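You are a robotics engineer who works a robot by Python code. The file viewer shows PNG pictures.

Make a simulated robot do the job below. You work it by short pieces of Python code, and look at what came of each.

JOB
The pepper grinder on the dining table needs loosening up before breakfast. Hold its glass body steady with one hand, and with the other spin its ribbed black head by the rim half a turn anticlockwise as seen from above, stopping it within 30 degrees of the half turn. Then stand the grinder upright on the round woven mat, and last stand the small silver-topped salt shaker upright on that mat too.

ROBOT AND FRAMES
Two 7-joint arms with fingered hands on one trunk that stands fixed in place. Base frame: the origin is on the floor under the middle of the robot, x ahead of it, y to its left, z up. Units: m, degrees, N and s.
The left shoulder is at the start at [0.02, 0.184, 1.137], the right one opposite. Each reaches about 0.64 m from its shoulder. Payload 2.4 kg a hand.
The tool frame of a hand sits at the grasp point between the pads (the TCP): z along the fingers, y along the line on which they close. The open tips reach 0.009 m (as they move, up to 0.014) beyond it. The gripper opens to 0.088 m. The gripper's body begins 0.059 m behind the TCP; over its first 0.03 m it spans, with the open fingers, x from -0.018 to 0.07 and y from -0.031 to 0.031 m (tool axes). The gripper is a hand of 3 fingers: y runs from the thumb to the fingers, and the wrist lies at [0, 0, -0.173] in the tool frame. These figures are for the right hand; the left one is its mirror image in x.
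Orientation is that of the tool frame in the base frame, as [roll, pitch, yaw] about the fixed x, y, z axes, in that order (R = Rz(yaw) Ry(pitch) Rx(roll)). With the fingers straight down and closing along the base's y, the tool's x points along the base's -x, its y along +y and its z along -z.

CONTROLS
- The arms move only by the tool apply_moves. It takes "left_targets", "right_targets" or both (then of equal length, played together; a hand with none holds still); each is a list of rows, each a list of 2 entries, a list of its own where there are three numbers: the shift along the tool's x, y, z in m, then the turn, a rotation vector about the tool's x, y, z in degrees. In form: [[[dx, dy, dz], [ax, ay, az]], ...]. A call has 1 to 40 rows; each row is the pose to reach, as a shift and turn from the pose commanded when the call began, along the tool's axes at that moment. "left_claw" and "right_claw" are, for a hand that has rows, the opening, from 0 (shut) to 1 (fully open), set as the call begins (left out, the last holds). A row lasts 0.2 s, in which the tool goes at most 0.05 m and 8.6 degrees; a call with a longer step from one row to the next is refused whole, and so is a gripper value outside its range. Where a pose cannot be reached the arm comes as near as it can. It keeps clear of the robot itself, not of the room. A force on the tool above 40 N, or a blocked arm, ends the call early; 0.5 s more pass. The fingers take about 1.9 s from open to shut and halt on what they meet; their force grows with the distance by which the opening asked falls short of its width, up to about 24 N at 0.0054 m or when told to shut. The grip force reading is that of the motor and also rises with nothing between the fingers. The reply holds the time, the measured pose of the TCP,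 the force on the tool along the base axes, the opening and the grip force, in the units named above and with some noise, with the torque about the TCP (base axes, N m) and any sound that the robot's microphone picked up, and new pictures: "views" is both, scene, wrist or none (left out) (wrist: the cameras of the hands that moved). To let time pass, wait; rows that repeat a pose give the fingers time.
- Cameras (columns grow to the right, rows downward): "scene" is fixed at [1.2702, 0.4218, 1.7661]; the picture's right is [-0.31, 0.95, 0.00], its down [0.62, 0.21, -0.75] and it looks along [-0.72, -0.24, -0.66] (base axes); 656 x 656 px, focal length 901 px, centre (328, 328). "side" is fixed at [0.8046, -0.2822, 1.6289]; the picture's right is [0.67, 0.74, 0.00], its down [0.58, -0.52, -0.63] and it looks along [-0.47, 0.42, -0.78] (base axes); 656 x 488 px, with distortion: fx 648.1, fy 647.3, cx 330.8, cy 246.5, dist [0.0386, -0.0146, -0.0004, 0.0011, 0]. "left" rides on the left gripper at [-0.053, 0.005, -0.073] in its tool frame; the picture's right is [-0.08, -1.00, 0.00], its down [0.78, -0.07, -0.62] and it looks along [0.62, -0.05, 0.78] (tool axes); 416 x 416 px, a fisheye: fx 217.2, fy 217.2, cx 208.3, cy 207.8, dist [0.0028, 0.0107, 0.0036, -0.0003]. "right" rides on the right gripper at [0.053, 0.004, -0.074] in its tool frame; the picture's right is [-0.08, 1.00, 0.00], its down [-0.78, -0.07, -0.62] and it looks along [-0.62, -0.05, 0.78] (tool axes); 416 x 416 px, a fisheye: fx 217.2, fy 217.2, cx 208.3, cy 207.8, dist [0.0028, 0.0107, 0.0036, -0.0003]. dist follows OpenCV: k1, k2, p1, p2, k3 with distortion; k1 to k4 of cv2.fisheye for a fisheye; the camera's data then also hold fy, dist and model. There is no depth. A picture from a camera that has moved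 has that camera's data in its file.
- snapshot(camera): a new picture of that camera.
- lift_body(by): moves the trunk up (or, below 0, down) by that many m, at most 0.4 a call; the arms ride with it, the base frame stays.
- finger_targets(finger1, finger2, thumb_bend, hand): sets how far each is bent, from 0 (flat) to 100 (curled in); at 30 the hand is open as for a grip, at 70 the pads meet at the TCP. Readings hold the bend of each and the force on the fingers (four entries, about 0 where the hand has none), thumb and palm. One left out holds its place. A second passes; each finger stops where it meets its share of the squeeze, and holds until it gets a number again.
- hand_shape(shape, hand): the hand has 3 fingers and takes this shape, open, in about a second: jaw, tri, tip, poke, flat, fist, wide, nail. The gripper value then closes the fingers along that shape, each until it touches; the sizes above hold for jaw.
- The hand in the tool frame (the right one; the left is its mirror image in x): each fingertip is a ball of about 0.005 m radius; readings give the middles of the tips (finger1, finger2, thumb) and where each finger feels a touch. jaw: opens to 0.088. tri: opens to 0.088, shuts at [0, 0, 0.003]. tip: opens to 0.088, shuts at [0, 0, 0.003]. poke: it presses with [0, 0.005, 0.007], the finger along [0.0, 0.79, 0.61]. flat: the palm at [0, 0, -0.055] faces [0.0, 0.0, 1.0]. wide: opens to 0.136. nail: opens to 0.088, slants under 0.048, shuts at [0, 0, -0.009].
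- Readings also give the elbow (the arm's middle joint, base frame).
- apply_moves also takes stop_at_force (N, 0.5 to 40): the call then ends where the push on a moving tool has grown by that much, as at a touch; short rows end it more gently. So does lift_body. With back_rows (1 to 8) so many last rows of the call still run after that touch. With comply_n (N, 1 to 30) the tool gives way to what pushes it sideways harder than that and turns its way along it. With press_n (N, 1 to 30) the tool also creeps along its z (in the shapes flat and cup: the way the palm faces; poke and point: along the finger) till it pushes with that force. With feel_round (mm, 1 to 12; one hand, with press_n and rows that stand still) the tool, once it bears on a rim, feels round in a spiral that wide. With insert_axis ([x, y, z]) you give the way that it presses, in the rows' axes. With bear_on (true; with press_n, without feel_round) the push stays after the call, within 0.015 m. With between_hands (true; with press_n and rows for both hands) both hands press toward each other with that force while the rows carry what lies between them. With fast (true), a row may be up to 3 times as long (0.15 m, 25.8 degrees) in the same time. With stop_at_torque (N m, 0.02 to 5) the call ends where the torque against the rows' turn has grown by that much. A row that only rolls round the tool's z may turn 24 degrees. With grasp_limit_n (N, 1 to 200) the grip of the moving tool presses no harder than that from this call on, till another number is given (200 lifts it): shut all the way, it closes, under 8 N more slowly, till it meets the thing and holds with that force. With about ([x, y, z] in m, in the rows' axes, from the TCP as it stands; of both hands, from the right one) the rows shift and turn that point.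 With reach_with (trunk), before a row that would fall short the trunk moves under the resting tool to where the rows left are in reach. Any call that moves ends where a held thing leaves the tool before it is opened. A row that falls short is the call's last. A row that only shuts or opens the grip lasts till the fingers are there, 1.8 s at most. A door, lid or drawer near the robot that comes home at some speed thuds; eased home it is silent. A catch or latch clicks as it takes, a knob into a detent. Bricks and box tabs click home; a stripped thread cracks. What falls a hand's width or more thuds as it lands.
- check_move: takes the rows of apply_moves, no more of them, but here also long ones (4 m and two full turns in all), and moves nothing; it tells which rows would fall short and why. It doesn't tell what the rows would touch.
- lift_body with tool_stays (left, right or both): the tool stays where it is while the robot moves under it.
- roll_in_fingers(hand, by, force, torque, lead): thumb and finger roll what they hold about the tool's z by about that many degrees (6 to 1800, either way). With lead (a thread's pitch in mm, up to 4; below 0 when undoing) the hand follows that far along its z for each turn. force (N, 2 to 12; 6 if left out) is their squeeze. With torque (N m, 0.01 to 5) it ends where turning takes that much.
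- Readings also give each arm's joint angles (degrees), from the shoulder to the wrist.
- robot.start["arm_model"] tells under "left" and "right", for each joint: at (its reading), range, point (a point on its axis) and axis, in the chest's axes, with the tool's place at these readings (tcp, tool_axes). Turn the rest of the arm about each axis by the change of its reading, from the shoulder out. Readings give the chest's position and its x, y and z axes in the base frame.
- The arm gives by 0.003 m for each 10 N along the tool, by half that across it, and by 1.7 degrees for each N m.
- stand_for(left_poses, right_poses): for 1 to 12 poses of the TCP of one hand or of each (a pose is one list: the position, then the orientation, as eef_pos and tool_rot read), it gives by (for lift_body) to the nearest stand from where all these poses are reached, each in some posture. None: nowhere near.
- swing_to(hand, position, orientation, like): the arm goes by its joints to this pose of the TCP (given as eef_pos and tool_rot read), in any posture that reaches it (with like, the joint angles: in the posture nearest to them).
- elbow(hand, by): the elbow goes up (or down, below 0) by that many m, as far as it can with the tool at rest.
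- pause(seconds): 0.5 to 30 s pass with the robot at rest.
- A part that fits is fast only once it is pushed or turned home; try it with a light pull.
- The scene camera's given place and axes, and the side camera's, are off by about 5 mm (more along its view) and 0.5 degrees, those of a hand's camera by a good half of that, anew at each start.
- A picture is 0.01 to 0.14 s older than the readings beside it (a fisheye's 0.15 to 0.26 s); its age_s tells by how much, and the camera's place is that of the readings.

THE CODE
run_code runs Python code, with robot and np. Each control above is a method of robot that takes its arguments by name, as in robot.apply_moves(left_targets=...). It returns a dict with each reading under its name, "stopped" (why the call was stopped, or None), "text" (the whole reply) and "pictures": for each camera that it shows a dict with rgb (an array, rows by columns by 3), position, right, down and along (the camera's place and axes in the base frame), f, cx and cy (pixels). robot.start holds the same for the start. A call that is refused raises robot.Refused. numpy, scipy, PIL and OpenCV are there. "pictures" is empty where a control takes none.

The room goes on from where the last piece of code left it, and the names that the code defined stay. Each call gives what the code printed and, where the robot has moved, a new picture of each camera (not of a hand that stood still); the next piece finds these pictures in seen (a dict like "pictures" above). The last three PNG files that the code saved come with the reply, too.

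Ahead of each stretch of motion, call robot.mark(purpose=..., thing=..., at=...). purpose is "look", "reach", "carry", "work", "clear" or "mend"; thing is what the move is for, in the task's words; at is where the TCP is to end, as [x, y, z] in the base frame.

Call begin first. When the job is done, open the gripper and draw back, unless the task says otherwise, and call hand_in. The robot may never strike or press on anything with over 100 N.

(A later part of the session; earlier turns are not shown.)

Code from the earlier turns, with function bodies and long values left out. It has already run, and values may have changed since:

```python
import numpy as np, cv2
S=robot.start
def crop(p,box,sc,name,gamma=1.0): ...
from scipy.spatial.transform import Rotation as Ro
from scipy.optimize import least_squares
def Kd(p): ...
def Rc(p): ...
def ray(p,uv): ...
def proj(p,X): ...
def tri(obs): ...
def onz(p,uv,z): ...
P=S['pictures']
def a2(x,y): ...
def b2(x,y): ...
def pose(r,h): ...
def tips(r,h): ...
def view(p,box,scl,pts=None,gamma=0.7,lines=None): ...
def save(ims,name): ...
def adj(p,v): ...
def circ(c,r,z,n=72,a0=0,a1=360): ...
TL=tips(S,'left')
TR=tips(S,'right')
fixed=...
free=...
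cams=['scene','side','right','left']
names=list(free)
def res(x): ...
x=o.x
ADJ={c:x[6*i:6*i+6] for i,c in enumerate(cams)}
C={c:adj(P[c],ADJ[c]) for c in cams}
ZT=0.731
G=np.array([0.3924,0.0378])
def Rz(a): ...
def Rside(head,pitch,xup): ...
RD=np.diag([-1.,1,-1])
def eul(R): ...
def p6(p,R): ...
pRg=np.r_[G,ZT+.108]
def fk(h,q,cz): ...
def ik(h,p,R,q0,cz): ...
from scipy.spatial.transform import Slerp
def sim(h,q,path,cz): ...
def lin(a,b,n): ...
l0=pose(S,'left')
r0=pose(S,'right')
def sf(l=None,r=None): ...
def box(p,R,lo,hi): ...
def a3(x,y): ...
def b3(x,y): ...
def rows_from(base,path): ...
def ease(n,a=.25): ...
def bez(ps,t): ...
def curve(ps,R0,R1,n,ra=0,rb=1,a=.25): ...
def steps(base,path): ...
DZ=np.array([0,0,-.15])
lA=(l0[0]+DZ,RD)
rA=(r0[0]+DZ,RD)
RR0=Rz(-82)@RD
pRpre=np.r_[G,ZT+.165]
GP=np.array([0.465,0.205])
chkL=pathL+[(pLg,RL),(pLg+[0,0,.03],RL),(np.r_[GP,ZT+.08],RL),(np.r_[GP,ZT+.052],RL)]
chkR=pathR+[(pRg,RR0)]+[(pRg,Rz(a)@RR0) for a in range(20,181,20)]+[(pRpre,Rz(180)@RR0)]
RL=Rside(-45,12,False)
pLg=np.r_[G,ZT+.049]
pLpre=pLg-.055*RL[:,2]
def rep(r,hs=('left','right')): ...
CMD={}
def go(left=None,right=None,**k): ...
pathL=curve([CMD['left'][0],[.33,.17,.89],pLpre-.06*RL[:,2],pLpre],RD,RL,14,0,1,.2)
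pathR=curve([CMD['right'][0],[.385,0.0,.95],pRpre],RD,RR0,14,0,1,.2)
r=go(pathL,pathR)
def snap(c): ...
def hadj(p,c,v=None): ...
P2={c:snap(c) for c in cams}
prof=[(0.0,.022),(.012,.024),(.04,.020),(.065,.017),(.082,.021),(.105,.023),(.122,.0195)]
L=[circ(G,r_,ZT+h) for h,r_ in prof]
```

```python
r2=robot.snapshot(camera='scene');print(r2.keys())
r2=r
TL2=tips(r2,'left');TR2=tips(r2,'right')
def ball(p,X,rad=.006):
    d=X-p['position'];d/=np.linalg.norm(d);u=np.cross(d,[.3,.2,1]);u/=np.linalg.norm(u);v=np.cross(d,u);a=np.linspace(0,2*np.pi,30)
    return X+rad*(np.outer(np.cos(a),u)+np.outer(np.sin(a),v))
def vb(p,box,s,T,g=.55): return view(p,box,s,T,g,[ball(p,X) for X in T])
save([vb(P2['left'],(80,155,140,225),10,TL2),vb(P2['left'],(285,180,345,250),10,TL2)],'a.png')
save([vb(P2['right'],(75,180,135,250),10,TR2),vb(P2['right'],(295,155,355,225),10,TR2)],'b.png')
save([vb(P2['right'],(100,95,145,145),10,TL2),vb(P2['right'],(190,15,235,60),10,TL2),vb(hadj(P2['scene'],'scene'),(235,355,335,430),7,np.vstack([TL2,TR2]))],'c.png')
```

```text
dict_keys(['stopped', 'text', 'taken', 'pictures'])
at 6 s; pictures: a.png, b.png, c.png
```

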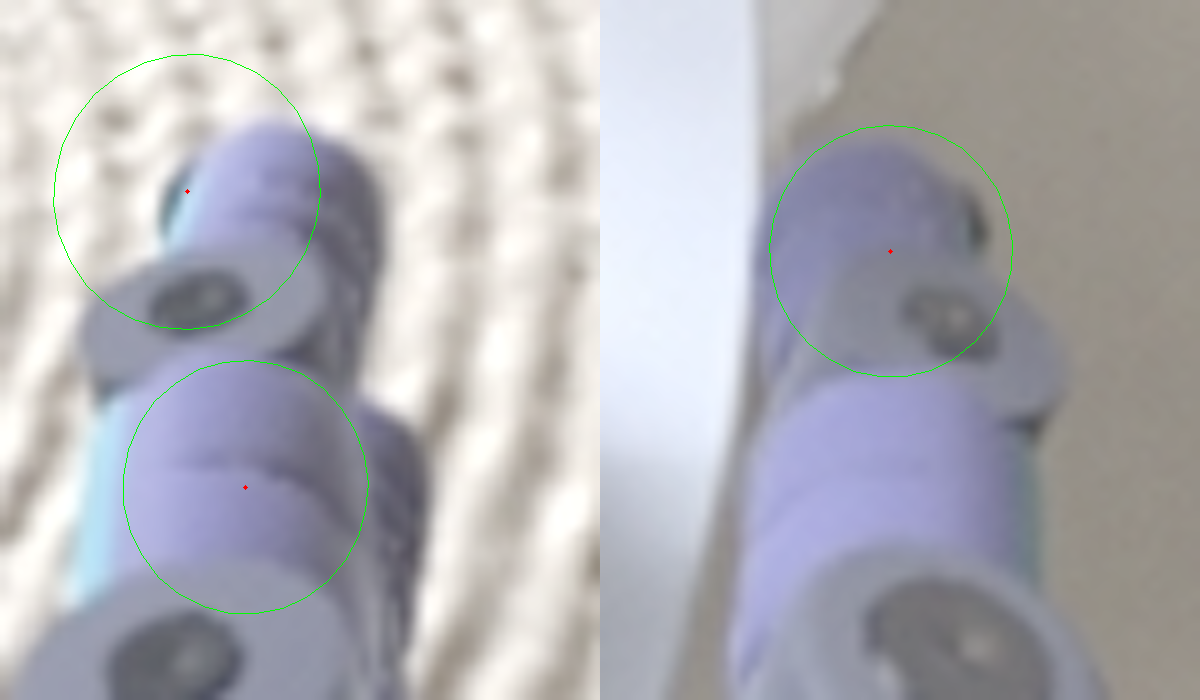

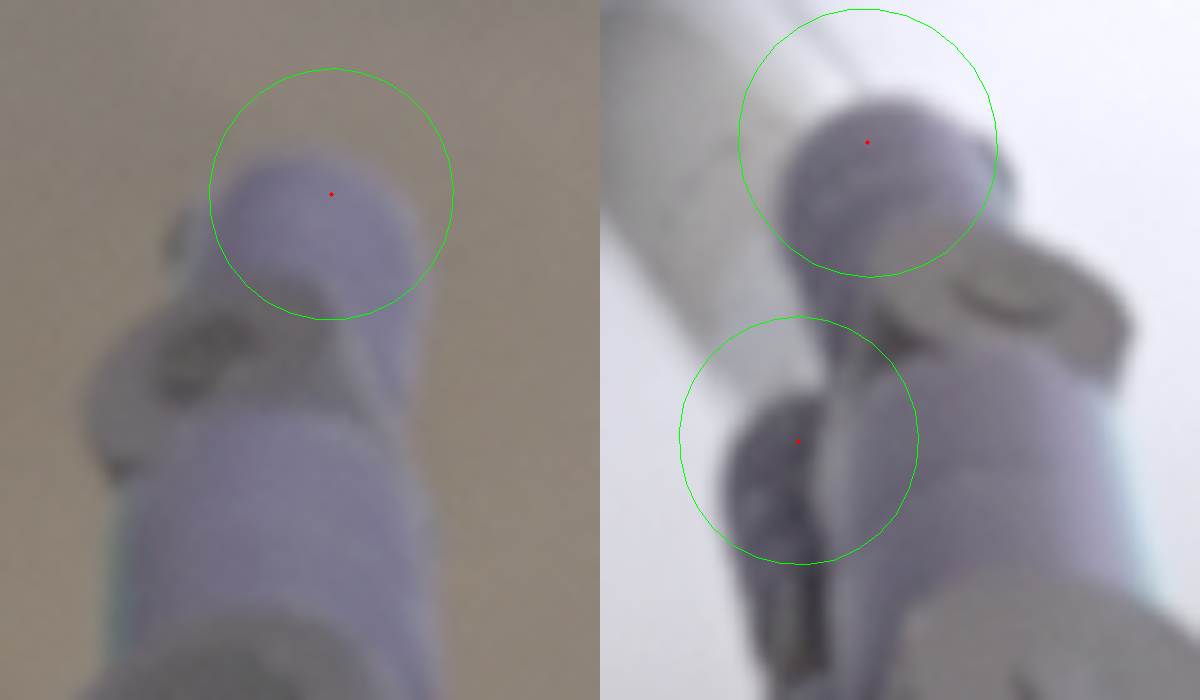

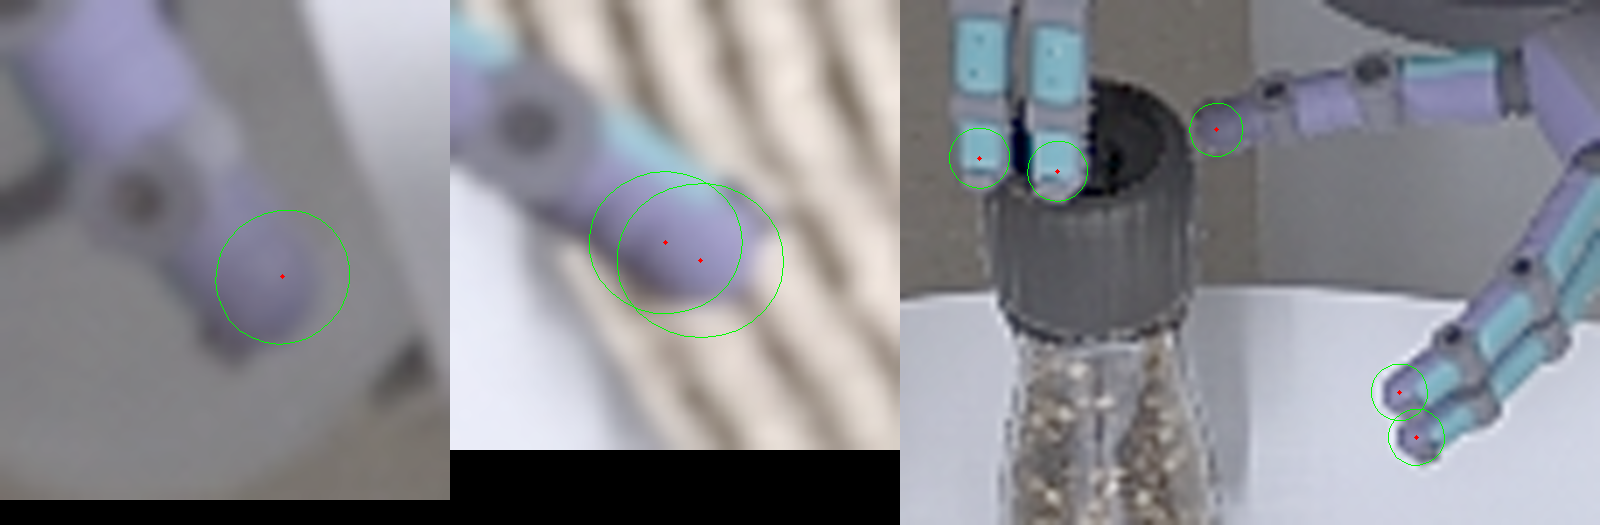

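```python
def cu(box,s,x,y): return (box[0]+(x+.5)/s-.5,box[1]+(y+.5)/s-.5)
lb=lambda x,y:cu((160,20),5,x,y); rb=lambda x,y:cu((160,75),7,x,y)
PP={**{(c,0):P[c] for c in cams},**{(c,1):P2[c] for c in cams}}
TLm,TRm=TL,TR
fx=[((c,0),X,uv,1.0) for c,X,uv in fixed]
fx+=[(('left',0),TL[0],(107.0,177.6),1.5),(('left',0),TL[1],(112.4,205.0),1.5),(('left',0),TL[2],(310.8,204.4),1.5),
(('right',0),TR[2],(106.6,205.0),1.5),(('right',0),TR[0],(323.4,175.4),1.5),(('right',0),TR[1],(316.8,203.8),1.5),
(('left',1),TL2[0],(107.0,177.6),1.5),(('left',1),TL2[1],(112.4,205.0),1.5),(('left',1),TL2[2],(310.8,204.4),1.5),
(('right',1),TR2[2],(106.6,205.0),1.5),(('right',1),TR2[0],(323.4,175.4),1.5),(('right',1),TR2[1],(316.8,203.8),1.5),
(('right',1),TL2[2],(125.8,122.9),1.2),(('right',1),TL2[0],(214.4,39.0),1.2)]
for X,(x_,y_) in zip([TR2[1],TR2[0],TL2[2],TL2[0],TL2[1]],[(980,160),(1058,172),(1216,130),(1404,392),(1420,438)]):
    fx.append((('scene',1),X,cu((235,355),7,x_-900,y_),.8))
print([ (proj(C['scene'],f_[1])[0]-f_[2]).round(1) for f_ in fx[-5:]])
fr={n:[((c,0),uv) for c,uv in v] for n,v in free.items()}
fr['knob'].append((('right',1),rb(365,555)))
fr['top'].append((('right',1),rb(362,556)))
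sil=[(('left',1),lb(79,170),lb(528,200)),(('left',1),lb(78,350),lb(495,385)),(('left',1),lb(122,590),lb(392,605)),(('left',1),lb(82,860),lb(387,870)),
(('right',1),rb(103,530),rb(620,525)),(('scene',0),cu((235,358),10,118,270),cu((235,358),10,428,255)),(('side',0),cu((282,285),11,648-550,270),cu((282,285),11,998-550,270))]
def hd(p,uv,g):
    o,d=ray(p,uv);n=np.array([-d[1],d[0]])/np.hypot(d[0],d[1]);t=(g-o[:2])@d[:2]/(d[:2]@d[:2])
    return (g-o[:2])@n,o[2]+t*d[2]
def res(x):
    K={k:hadj(p,k[0],x[6*cams.index(k[0]):6*cams.index(k[0])+6]) for k,p in PP.items()};r=[]
    for i,c in enumerate(cams):
        s=1 if i<2 else .6
        r+=list(x[6*i:6*i+3]/(.005*s))+list(x[6*i+3:6*i+6]/(.4*s))
    for c,X,uv,s in fx: r+=list((proj(K[c],X)[0]-uv)/s)
    for j,n in enumerate(names):
        for c,uv in fr[n]: r+=list((proj(K[c],x[24+3*j:27+3*j])[0]-uv)/(.6 if c[1]==0 else 1.2))
    g=x[36:38]
    r+=list((x[27:29]-g)/.0005)+list((x[30:32]-g)/.0005)
    for c,a,b in sil: r.append((hd(K[c],a,g)[0]+hd(K[c],b,g)[0])/2/.0008)
    res.K=K
    return np.array(r)
o=least_squares(res,np.r_[x,G],x_scale='jac');xb=o.x;res(xb);K=res.K
np.set_printoptions(suppress=True,linewidth=150)
print(xb[:24].reshape(4,6).round(4));print(dict(zip(names,xb[24:36].reshape(-1,3).round(4))),xb[36:]);print(o.fun.round(1))
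print(np.sqrt(np.diag(np.linalg.inv(o.jac.T@o.jac)))[24:].round(4))
for c,a,b in sil: print(c,np.round(hd(K[c],a,xb[36:]),4),np.round(hd(K[c],b,xb[36:]),4))
G2=xb[36:]
L=[circ(G2,r_,ZT+h) for h,r_ in prof]
save([view(K[('left',1)],(160,20,280,230),5,None,.6,L),view(K[('right',1)],(160,75,265,200),7,None,.6,L)],'a.png')
```

```text
[array([-0.1, -0.3]), array([-0.1, -0.2]), array([-0. , -0.1]), array([-0.7, -0. ]), array([-0.6, -0.2])]
[[-0.0007  0.0011  0.0034  0.1591  0.3259 -0.1531]
 [ 0.0013  0.0008 -0.0015 -0.153   0.32   -0.0169]
 [-0.0004 -0.0006 -0.0038 -0.1006 -0.0926 -0.1607]
 [ 0.005   0.002   0.0038 -0.5406  0.2676 -0.2689]]
{'mat': array([0.5221, 0.1841, 0.7338]), 'knob': array([0.3918, 0.0368, 0.8493]), 'top': array([0.3911, 0.0369, 0.8519]), 'salt': array([ 0.5151, -0.0201,  0.805 ])} [0.39135779 0.03672411]
[-0.1  0.2  0.7  0.4  0.8 -0.4  0.3  0.2 -0.3 -0.4  0.8 -0.  -0.1 -0.2 -1.3 -0.4 -0.4 -0.7  1.7  0.7  1.3 -2.3  1.1 -1.1 -0.  -0.1 -0.5  0.5 -0.5
  0.2  0.5 -0.8  0.   0.   0.4 -0.1  0.1  0.5  0.1 -0.3  0.3  0.3  0.3 -0.2  0.7 -1.9  0.5 -1.3  1.5 -0.7 -1.8  0.7 -1.5 -0.1 -2.   0.9 -0.6  0.9
 -0.7  1.  -0.7  1.1  0.2 -0.5  2.1 -1.3  1.4 -0.1  1.6  0.6  1.3  1.   0.  -0.2  0.1 -0.   0.2  0.  -0.6  0.1 -0.4 -0.1 -0.4  0.3  0.3 -0.4  0.3
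 -0.3  0.3  0.3 -0.4 -0.6 -0.4 -0.5  0.5  1.3  0.3 -0.8  0.9  0.1  0.7  1.  -0.2  1.   0.6  0.8 -0.3  0.4  0.3 -0.2  0.1 -0.2 -0.8 -0.4  0.1 -0.9
  0.9  0.1 -0.5  0.3  0.4  0.8  0.1  0.8  0.1 -0.2  1.3]
[0.0009 0.0008 0.0015 0.0005 0.0005 0.0011 0.0004 0.0005 0.0009 0.0008 0.0007 0.0012 0.0004 0.0005]
('left', 1) [-0.0219  0.8428] [0.0225 0.8447]
('left', 1) [-0.0218  0.8228] [0.0231 0.824 ]
('left', 1) [-0.0167  0.7908] [0.0168 0.7927]
('left', 1) [-0.0227  0.7433] [0.024  0.7484]
('right', 1) [0.0209 0.8629] [-0.0208  0.8637]
('scene', 0) [-0.0231  0.8345] [0.0227 0.8334]
('side', 0) [-0.022   0.8412] [0.0241 0.8357]
at 6 s; pictures: a.png
```

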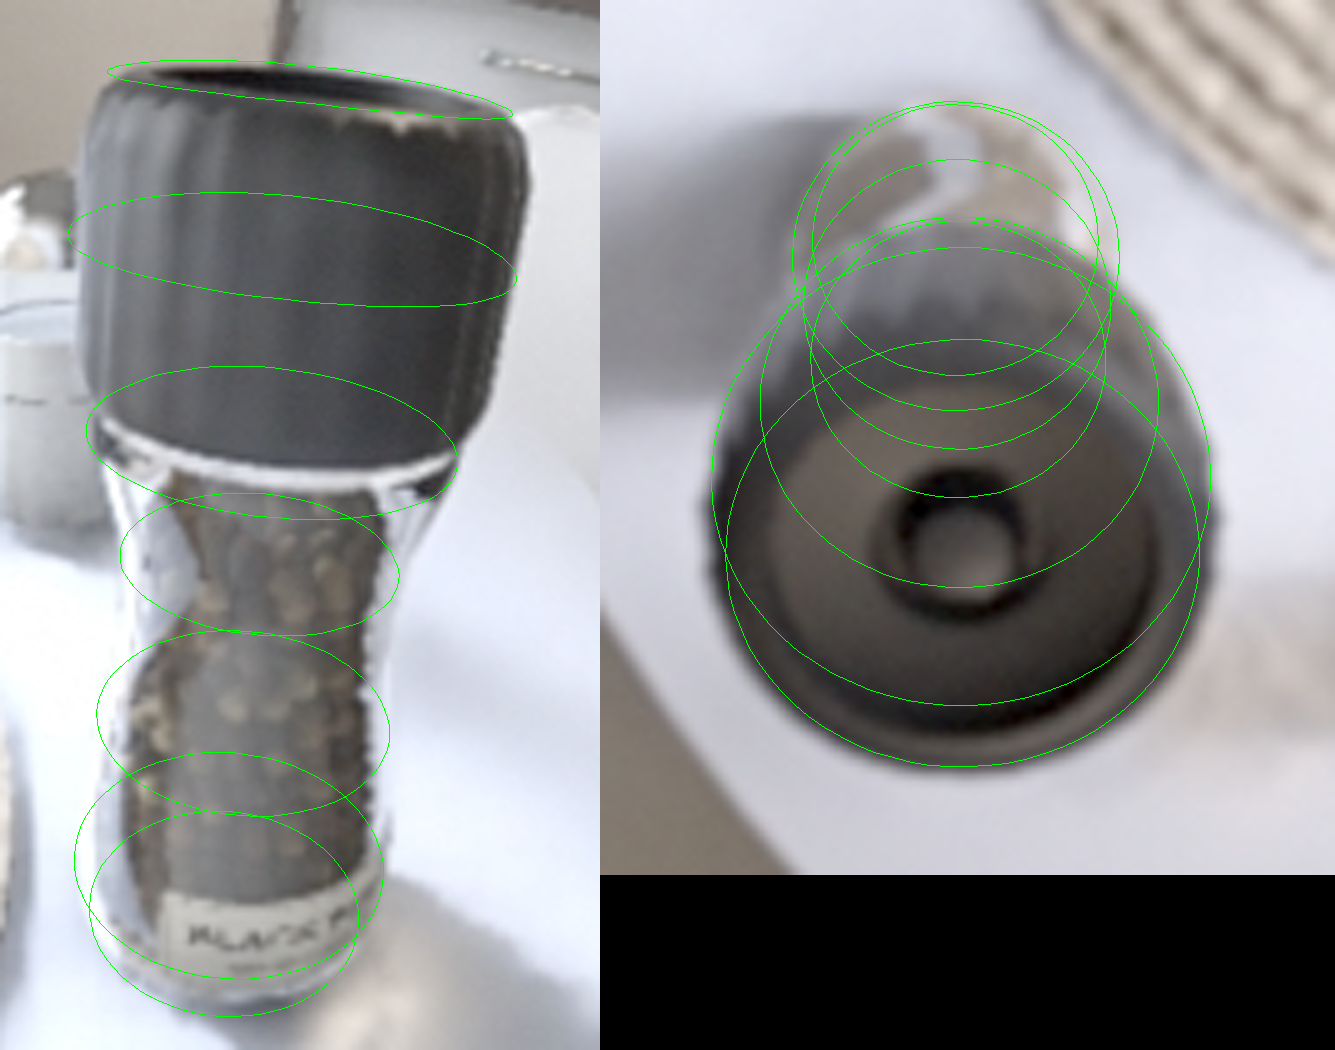

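```python
ADJ={c:xb[6*i:6*i+6] for i,c in enumerate(cams)}
G=np.array([0.3913,0.0366]);SS=xb[33:35].copy()
CAMT={h:(pose(S,h)[1].T@(P[h]['position']-pose(S,h)[0]),pose(S,h)[1].T@Rc(P[h]).T) for h in('left','right')}
def meas(h,n=6):
    ps=[];Rs=[]
    for i in range(n):
        p=snap(h);R=Rc(p).T@CAMT[h][1].T;Rs.append(R);ps.append(p['position']-R@CAMT[h][0])
    print(h,'std',np.std(ps,0).round(4))
    return np.mean(ps,0),Ro.from_matrix(Rs).mean().as_matrix()
for h in('left','right'):
    m=meas(h);print(h,m[0].round(4),(m[0]-CMD[h][0]).round(4),np.degrees(Ro.from_matrix(m[1]@CMD[h][1].T).as_rotvec()).round(2),CAMT[h][0].round(4))
    CMD[h]=((m[0]+pose(r,h)[0])/2,CMD[h][1])
pLg=np.r_[G,ZT+.055]-.002*RL[:,2]
robot.mark(purpose='reach',thing='glass body of the pepper grinder',at=pLg.round(3).tolist())
r=go(left=curve([CMD['left'][0],pLg-.025*RL[:,2],pLg],RL,RL,6,a=.35),left_claw=0.65);rep(r,['left'])
assert r['stopped'] is None and np.linalg.norm(r['left_ft_force'])<3
r=go(left=[CMD['left']],left_claw=0.0,grasp_limit_n=20);print(r['text']);print(pLg)
```

```text
left std [0. 0. 0.]
left [0.3527 0.0729 0.7926] [-0.0017 -0.0029  0.0012] [ 0.27  0.06 -0.13] [-0.0517  0.0061 -0.0729]
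right std [0. 0. 0.]
right [0.3909 0.0354 0.8965] [-0.0015 -0.0024  0.0005] [0.08 0.21 0.07] [ 0.0535  0.0043 -0.0744]
t 7.2 stopped None chest [0.0006, -0.0001, 0.9858]
left eef_pos=[0.3912, 0.041, 0.7869] tool_rot=[-179.4, 78.0, 135.5] ft_force=[-0.3, 1.3, 0.8] wrist_torque=[0.0, 0.02, 0.0] gripper_width=0.0549 grip_force=0.1 finger forces=[0.0, 0.0, 0.0, 0.1, 0.0, 0.0] fingertips=[[-0.0078, 0.0315, 0.0037], [0.0079, 0.0318, 0.0042], [-0.0004, -0.0326, 0.0031]] joint angles=[92.6, 36.9, 43.4, 112.3, -50.8, 43.8, 50.1] elbow=[0.2209, 0.3116, 0.9751]
t: 9.0
left_eef_pos: [0.391, 0.041, 0.7869]
left_tool_rot: [-179.1, 77.9, 135.8]
left_ft_force: [0.0, -0.8, 0.6]
left_mean force: [-0.04, 0.17, 0.11]
left_wrist_torque: [0.02, 0.03, -0.03]
left_gripper_width: 0.0305
left_grip_force: 20.0
left_shape: jaw
left_bend: [57.0, 57.0, 55.0]
left_finger forces: [10.0, 9.6, 0.1, 0.1, 19.3, 0.0]
left_fingertips: [[-0.0082, 0.0183, 0.0042], [0.0081, 0.0193, 0.0031], [-0.0002, -0.0218, 0.0018]]
left_touch: [[-0.0082, 0.0167, 0.004], [0.0082, 0.0181, 0.0033], [0.0005, -0.0188, 0.0029]]
left_joint angles: [92.6, 36.9, 43.4, 112.4, -50.8, 43.8, 50.1]
left_elbow: [0.2243, 0.3129, 0.9796]
right_eef_pos: [0.3929, 0.0368, 0.897]
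right_tool_rot: [-179.9, -0.1, 98.1]
right_ft_force: [0.0, 0.3, -0.2]
right_mean force: [-0.07, -0.01, -0.07]
right_wrist_torque: [0.0, 0.0, -0.07]
right_gripper_width: 0.0879
right_grip_force: 0.0
right_shape: jaw
right_bend: [30.0, 30.0, 30.0]
right_finger forces: [0.0, 0.0, 0.0, 0.0, 0.1, 0.1]
right_fingertips: [[0.0078, 0.0487, 0.0046], [-0.0083, 0.0483, 0.0041], [0.0002, -0.0504, 0.0037]]
right_joint angles: [125.1, -18.7, 33.5, 48.5, -17.8, -76.9, 30.1]
right_elbow: [0.2128, -0.094, 1.0949]
left joints allow a turn about the tool's z of: [270.0, -270.0]
trunk travel left (down, up): [-0.2, 0.63]
chest position: [0.0006, -0.0001, 0.9858]
chest axes: [[1.0, 0.0, -0.0003], [0.0, 1.0, -0.0001], [0.0003, 0.0001, 1.0]]
[0.38991669 0.03798331 0.78641582]
at 9 s; pictures: scene, left, side
```

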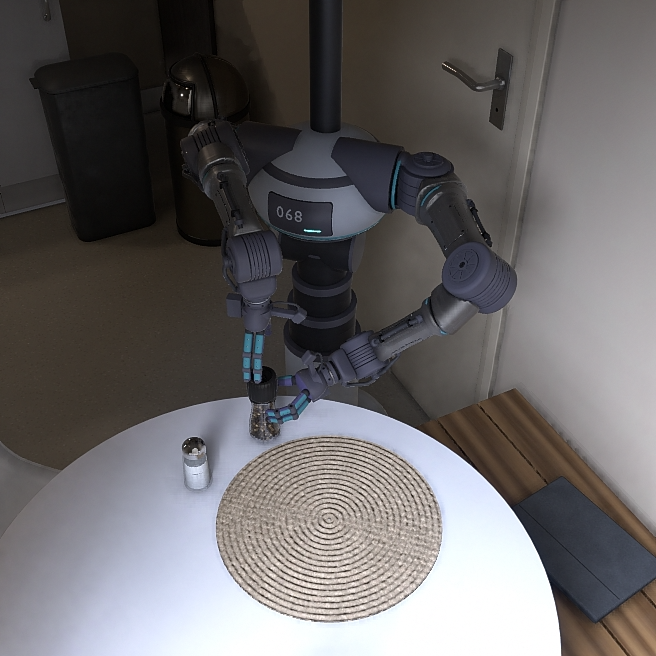

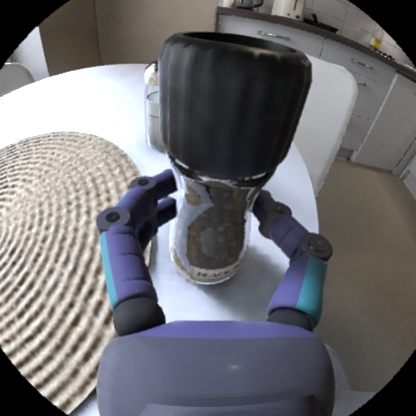

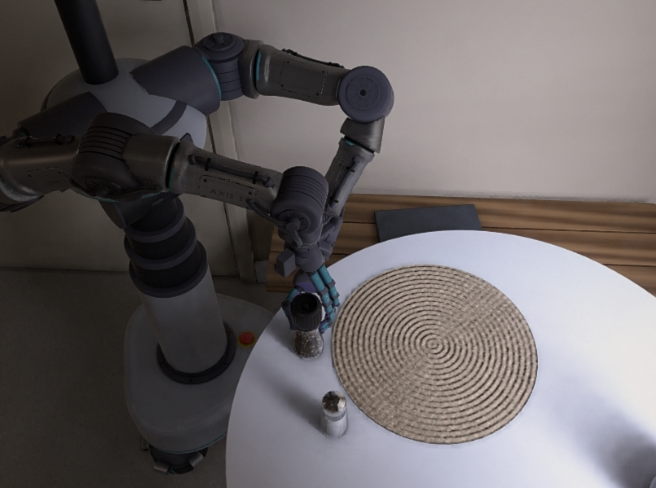

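```python
P3={c:snap(c) for c in cams}
def shift(a,b,box):
    A=cv2.cvtColor(a['rgb'],cv2.COLOR_RGB2GRAY)[box[1]:box[3],box[0]:box[2]].astype(np.float32);B=cv2.cvtColor(b['rgb'],cv2.COLOR_RGB2GRAY)[box[1]:box[3],box[0]:box[2]].astype(np.float32)
    return cv2.findTransformECC(A,B,np.eye(2,3,dtype=np.float32),cv2.MOTION_TRANSLATION)[1][:,2].round(2)
sh=shift(P2['right'],P3['right'],(170,135,255,195));print('head shift px',sh,P3['right']['position'],P2['right']['position'])
print('side',shift(P2['side'],P3['side'],(295,332,328,364)))
kk=K[('right',1)];u0=np.array(rb(362,556))
d=(onz(kk,u0+sh,.852)-onz(kk,u0,.852))[:2];print(d)
assert np.linalg.norm(d)<.004
G=G+d
CMD['right']=(np.array([0.3924,0.0364,0.8967]),RR0)
pRg=np.r_[G,0.840]
robot.mark(purpose='reach',thing='ribbed black head of the pepper grinder',at=pRg.round(3).tolist())
r=go(right=curve([CMD['right'][0],pRg+[0,0,.025],pRg],RR0,RR0,6,a=.35),right_claw=0.72);rep(r);print(pRg)
P4={c:snap(c) for c in cams}
save([view(P4['right'],(110,120,330,310),4,None,.55),view(P4['left'],(120,0,350,220),3,None,.55)],'a.png')
```

```text
head shift px [-0.75  0.65] [0.3878 0.0889 0.9711] [0.3879 0.0889 0.971 ]
side [-0.33  0.05]
[-0.0004073  -0.00043951]
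t 10.5 stopped None chest [0.0004, -0.0014, 0.9849]
left eef_pos=[0.3911, 0.0411, 0.7869] tool_rot=[-179.3, 78.0, 135.7] ft_force=[-0.5, 0.4, 0.1] wrist_torque=[0.0, 0.05, -0.01] gripper_width=0.0304 grip_force=20.1 finger forces=[10.0, 9.9, 0.0, 0.1, 19.6, 0.1] fingertips=[[-0.0082, 0.0183, 0.0042], [0.0081, 0.0193, 0.0031], [-0.0002, -0.0218, 0.0018]] joint angles=[92.7, 36.9, 43.3, 112.5, -50.6, 43.7, 50.0] elbow=[0.2243, 0.3129, 0.9796]
right eef_pos=[0.3921, 0.0358, 0.8393] tool_rot=[-179.9, 0.0, 98.1] ft_force=[0.8, -1.2, -0.1] wrist_torque=[0.0, 0.01, 0.01] gripper_width=0.0636 grip_force=0.1 finger forces=[0.0, 0.0, 0.1, 0.0, 0.0, 0.0] fingertips=[[0.0078, 0.0376, 0.0042], [-0.0081, 0.0373, 0.0044], [-0.0001, -0.0375, 0.0034]] joint angles=[119.6, -18.3, 33.2, 54.4, -22.1, -67.3, 32.9] elbow=[0.2213, -0.0975, 1.0772]
[0.3908927  0.03616049 0.84      ]
at 11 s; pictures: scene, right, side, a.png
```

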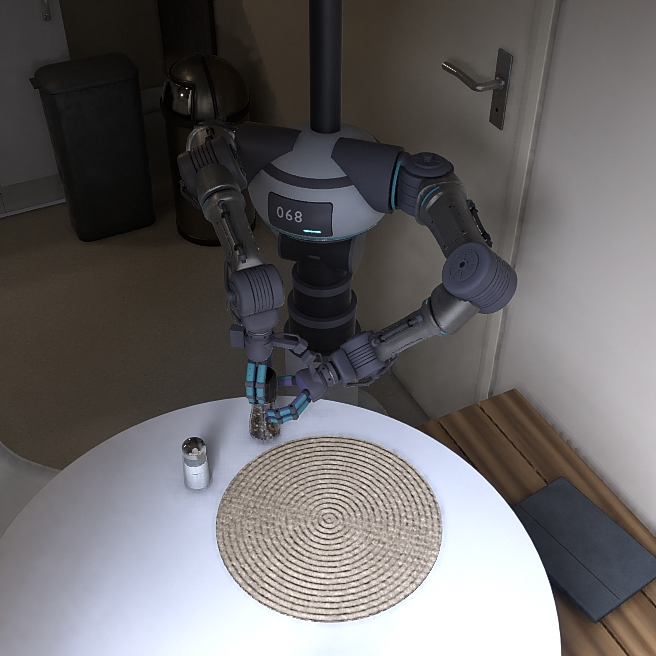

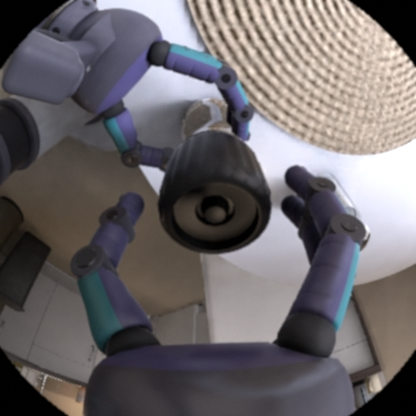

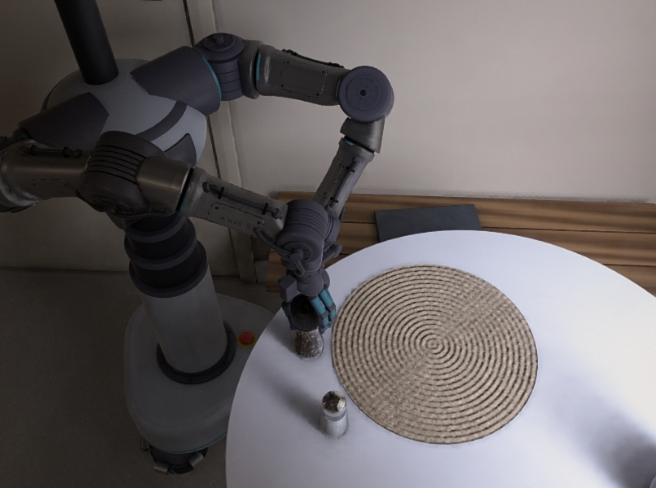

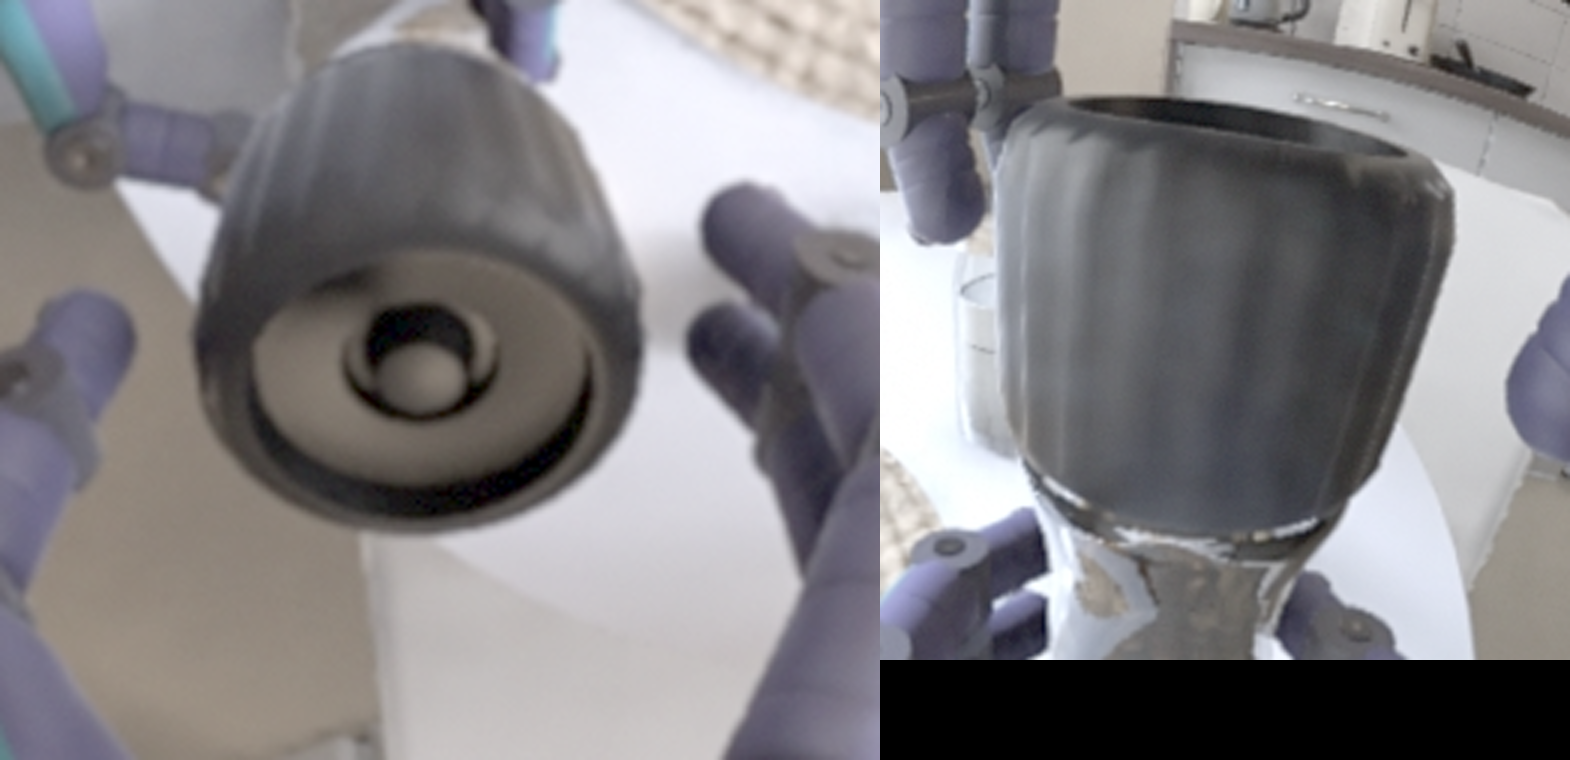

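```python
c4=lambda x,y:cu((110,120),4,x,y)
pR,RRm=pose(r,'right');T4=tips(r,'right')
k4=hadj(P4['right'],'right')
print([(proj(k4,X)[0]-c4(*u)).round(1) for X,u in zip(T4,[(748,228),(732,345),(88,338)])])
rim=[c4(*u) for u in [(247,365),(597,385),(420,243),(420,520),(300,278),(545,285),(300,478),(535,487)]]
def f(v):
    k=adj(k4,np.r_[v[:3],0,0,0])
    rr=list(v[:3]/.002)
    for X,u in zip(T4,[(748,228),(732,345),(88,338)]): rr+=list((proj(k,X)[0]-c4(*u))/1.2)
    rr+=[(np.linalg.norm(onz(k,u,v[5])[:2]-v[3:5])-v[6])/.0003 for u in rim]+[(v[5]-.852)/.001]
    return np.array(rr)
o=least_squares(f,[0,0,0,*G,.852,.017],x_scale='jac');print(o.x.round(4),o.fun.round(1));print('in tool',(RRm.T@(o.x[3:6]-pR)).round(4))
L=[circ(o.x[3:5],r_,z_) for r_,z_ in[(o.x[6],o.x[5]),(.022,.847),(.0225,.822),(.003,.849)]]
save([view(adj(k4,np.r_[o.x[:3],0,0,0]),(110,120,330,310),4,T4,.55,L)],'a.png')
print(robot.check_move(right_targets=[[[0,0,0],[0,0,-a]] for a in range(15,196,15)])['text'])
```

```text
[array([6.7, 4.5]), array([4.2, 4.1]), array([0.8, 4.6])]
[ 0.0015 -0.0001  0.003   0.3928  0.0379  0.8522  0.0166] [ 0.8 -0.   1.5  1.1  0.3 -0.4 -0.2 -0.5  0.2 -0.8 -1.1  0.9  1.5  1.4 -1.  -1.7  0.8  0.2]
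in tool [ 0.002   0.001  -0.0129]
every row is in reach
right fingertips at the last pose, as now bent (base frame): [[0.36, 0.015, 0.836], [0.354, 0.03, 0.836], [0.425, 0.051, 0.837]]
at 11 s; pictures: scene, side, a.png
```

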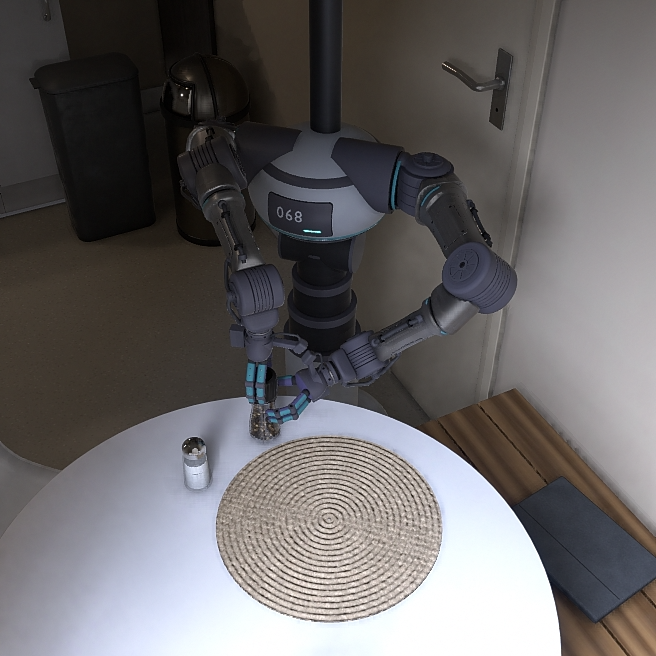

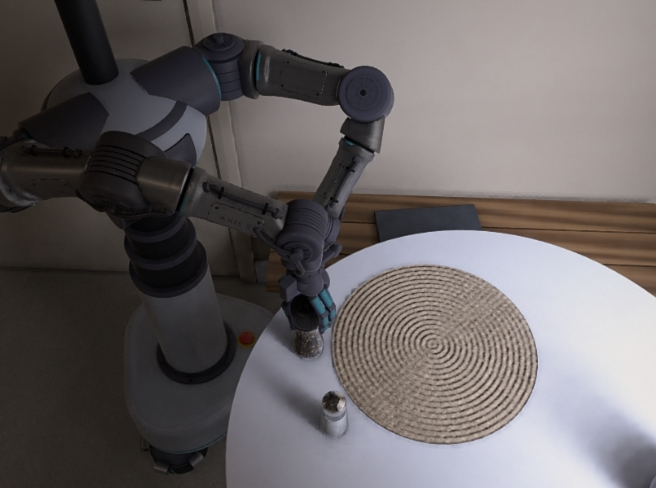

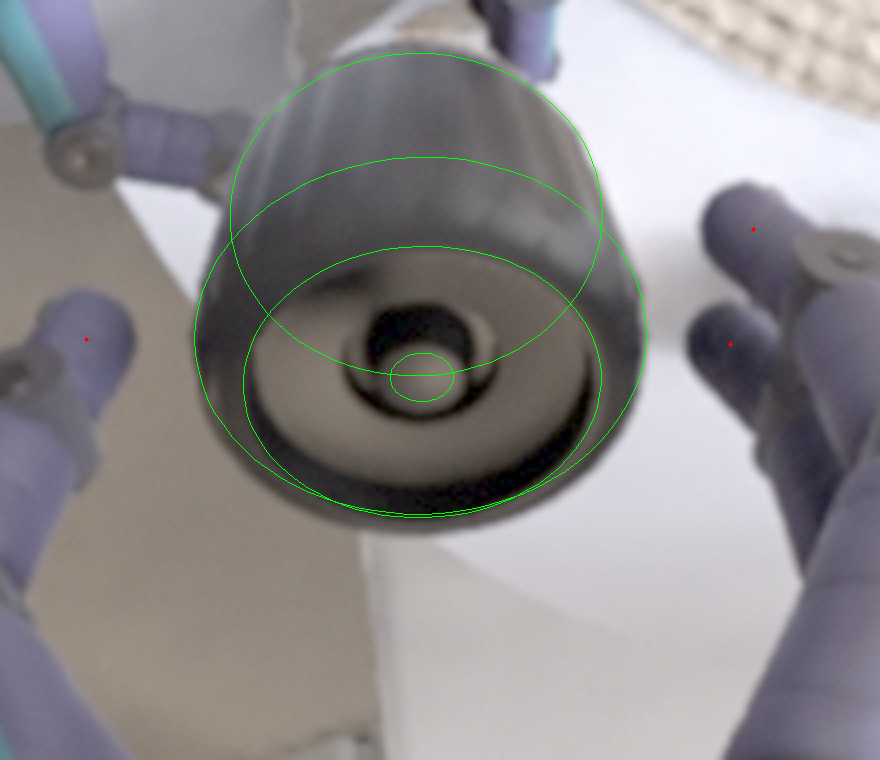

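```python
pRg=CMD['right'][0]+RR0@np.array([.0018,.0008,0])
r=go(right=[(pRg,RR0)]*2,right_claw=0.0,grasp_limit_n=16);print(r['text'])
P5={c:snap(c) for c in cams}
save([view(P5['right'],(110,120,330,310),4,None,.55),view(P5['left'],(120,0,350,300),3,None,.55)],'a.png')
```

```text
t: 11.4
left_eef_pos: [0.3911, 0.0411, 0.7869]
left_tool_rot: [-179.3, 78.0, 135.7]
left_ft_force: [0.7, 0.5, -0.2]
left_wrist_torque: [0.0, 0.02, 0.0]
left_gripper_width: 0.0304
left_grip_force: 19.6
left_shape: jaw
left_bend: [57.0, 57.0, 55.0]
left_finger forces: [10.1, 9.8, 0.0, 0.0, 19.6, 0.1]
left_fingertips: [[-0.0082, 0.0183, 0.0042], [0.0081, 0.0193, 0.0031], [-0.0002, -0.0218, 0.0018]]
left_touch: [[-0.0081, 0.0172, 0.0042], [0.008, 0.0183, 0.0041], [-0.0008, -0.0188, 0.0034]]
left_joint angles: [92.7, 36.9, 43.3, 112.5, -50.6, 43.7, 50.0]
left_elbow: [0.2243, 0.3129, 0.9796]
right_eef_pos: [0.3907, 0.0387, 0.8388]
right_tool_rot: [-179.9, -0.1, 98.1]
right_ft_force: [-0.5, 0.3, -0.6]
right_wrist_torque: [0.03, 0.02, -0.06]
right_gripper_width: 0.0508
right_grip_force: 0.0
right_shape: jaw
right_bend: [49.0, 49.0, 45.0]
right_finger forces: [0.0, 0.1, 0.0, 0.0, 0.0, 0.0]
right_fingertips: [[0.0082, 0.0278, 0.0031], [-0.0081, 0.0277, 0.0033], [-0.0003, -0.0331, 0.0031]]
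right_joint angles: [119.4, -18.7, 33.2, 54.0, -22.0, -67.4, 33.0]
right_elbow: [0.2231, -0.094, 1.0752]
right joints allow a turn about the tool's z of: [140.0, -220.0]
trunk travel left (down, up): [-0.2, 0.63]
chest position: [0.0004, -0.0014, 0.9849]
chest axes: [[1.0, 0.0, -0.0003], [0.0, 1.0, -0.0001], [0.0003, 0.0001, 1.0]]
at 12 s; pictures: scene, right, side, a.png
```

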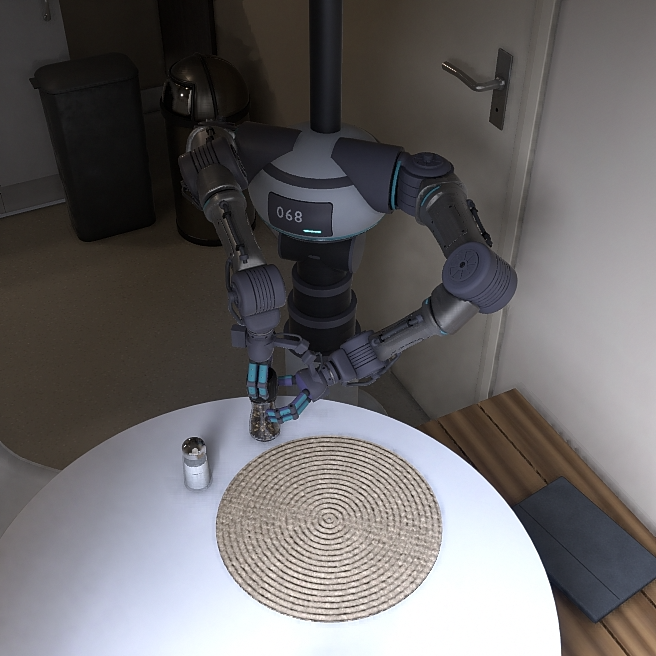

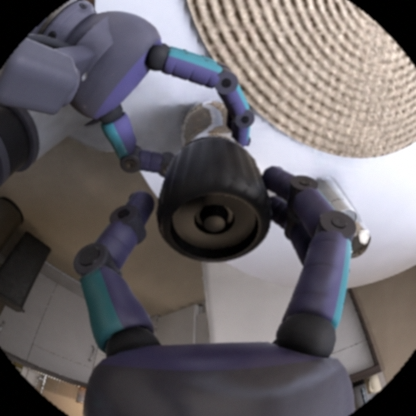

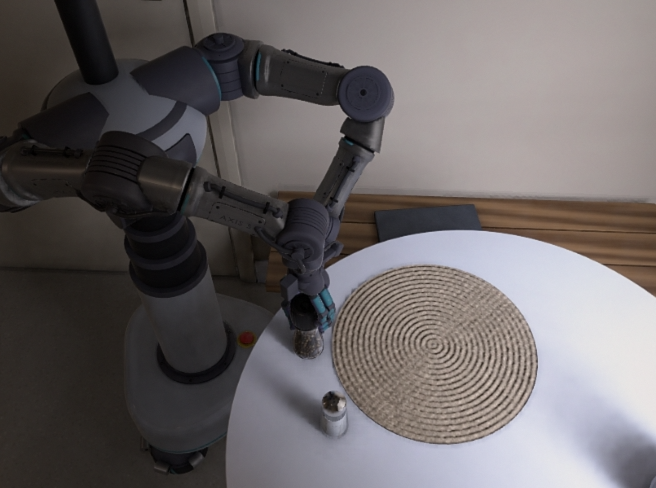

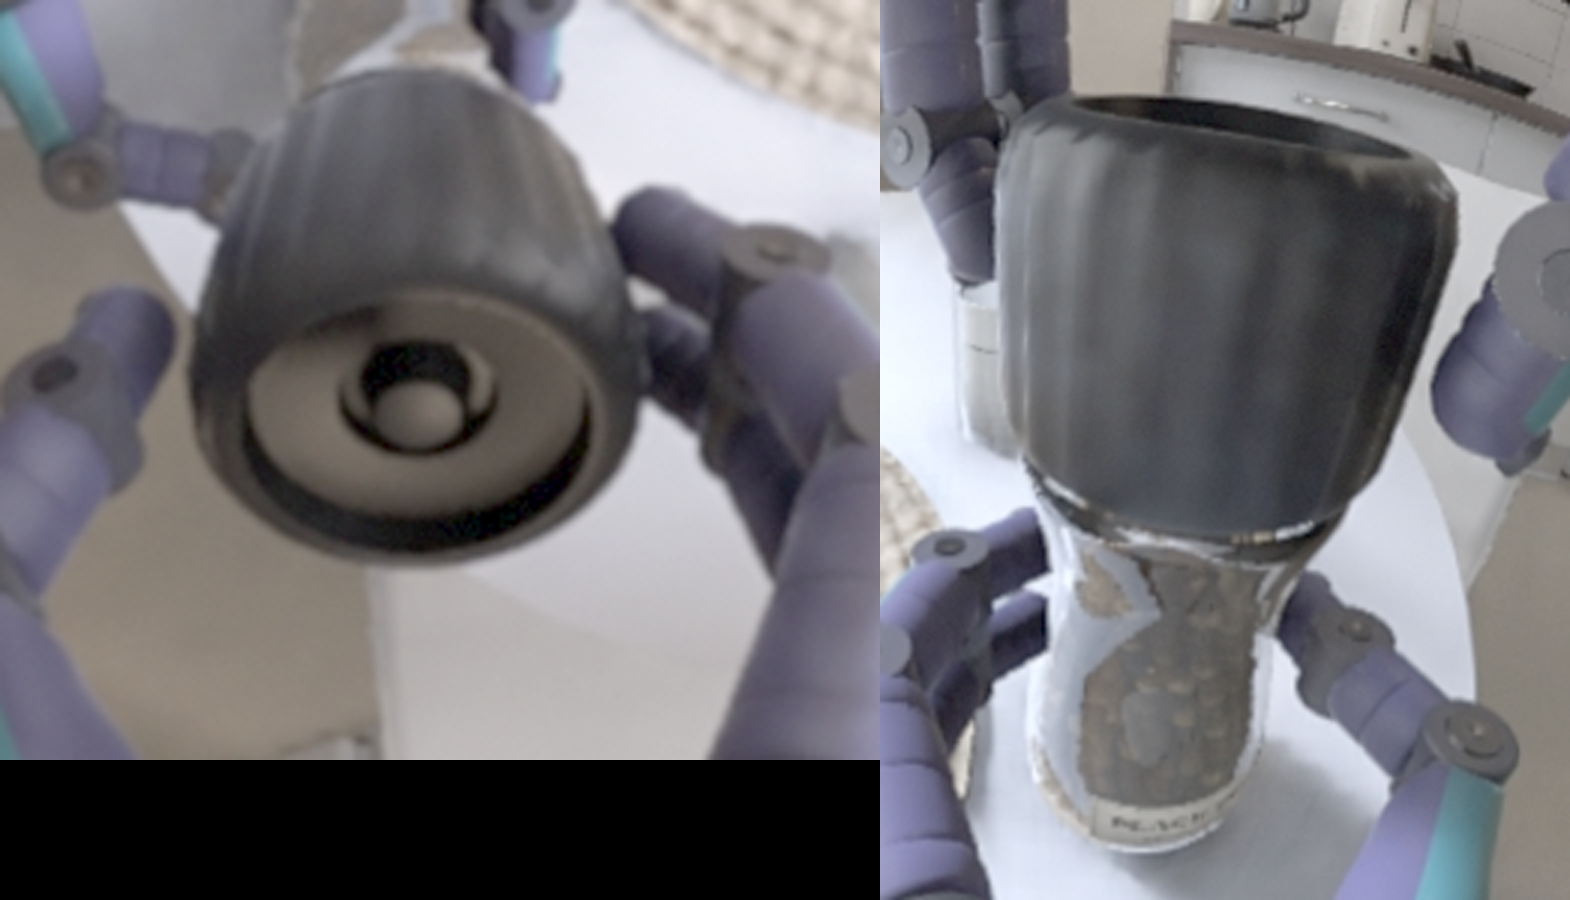

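```python
r=go(right=[CMD['right']],right_claw=0.0);print(r['text'])
P5={c:snap(c) for c in cams}
save([view(P5['right'],(110,120,330,310),4,None,.55),view(P5['left'],(120,0,350,300),3,None,.55)],'a.png')
```

```text
t: 12.5
left_eef_pos: [0.391, 0.041, 0.787]
left_tool_rot: [-179.4, 78.0, 135.5]
left_ft_force: [-0.8, -0.2, 0.7]
left_mean force: [-0.7, -0.49, 0.57]
left_wrist_torque: [-0.03, 0.0, 0.01]
left_gripper_width: 0.0304
left_grip_force: 20.5
left_shape: jaw
left_bend: [57.0, 57.0, 55.0]
left_finger forces: [9.3, 9.9, 0.0, 0.0, 19.7, 0.1]
left_fingertips: [[-0.0082, 0.0183, 0.0042], [0.0081, 0.0193, 0.0031], [-0.0002, -0.0218, 0.0018]]
left_touch: [[-0.0081, 0.0163, 0.004], [0.0089, 0.0177, 0.0045], [0.0, -0.0195, 0.0025]]
left_joint angles: [92.7, 36.9, 43.3, 112.6, -50.6, 43.8, 50.0]
left_elbow: [0.2243, 0.3129, 0.9796]
right_eef_pos: [0.3908, 0.0387, 0.8387]
right_tool_rot: [-180.0, -0.1, 98.1]
right_ft_force: [1.2, 0.2, -0.4]
right_mean force: [0.67, 0.26, -0.43]
right_wrist_torque: [0.0, 0.01, -0.05]
right_gripper_width: 0.0382
right_grip_force: 16.3
right_shape: jaw
right_bend: [53.0, 51.0, 53.0]
right_finger forces: [6.9, 6.9, 0.1, 0.0, 12.7, 0.0]
right_fingertips: [[0.0075, 0.0244, 0.0033], [-0.008, 0.0269, 0.0034], [0.0001, -0.0237, 0.0024]]
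right_touch: [[0.0063, 0.0208, 0.0039], [-0.0068, 0.0232, 0.0038], [-0.0013, -0.0215, 0.0011]]
right_joint angles: [119.4, -18.7, 33.2, 53.9, -22.0, -67.4, 33.0]
right_elbow: [0.2231, -0.094, 1.0752]
right joints allow a turn about the tool's z of: [140.0, -220.0]
trunk travel left (down, up): [-0.2, 0.63]
chest position: [0.0004, -0.0014, 0.9849]
chest axes: [[1.0, 0.0, -0.0003], [0.0, 1.0, -0.0001], [0.0003, 0.0001, 1.0]]
at 12 s; pictures: scene, right, side, a.png
```

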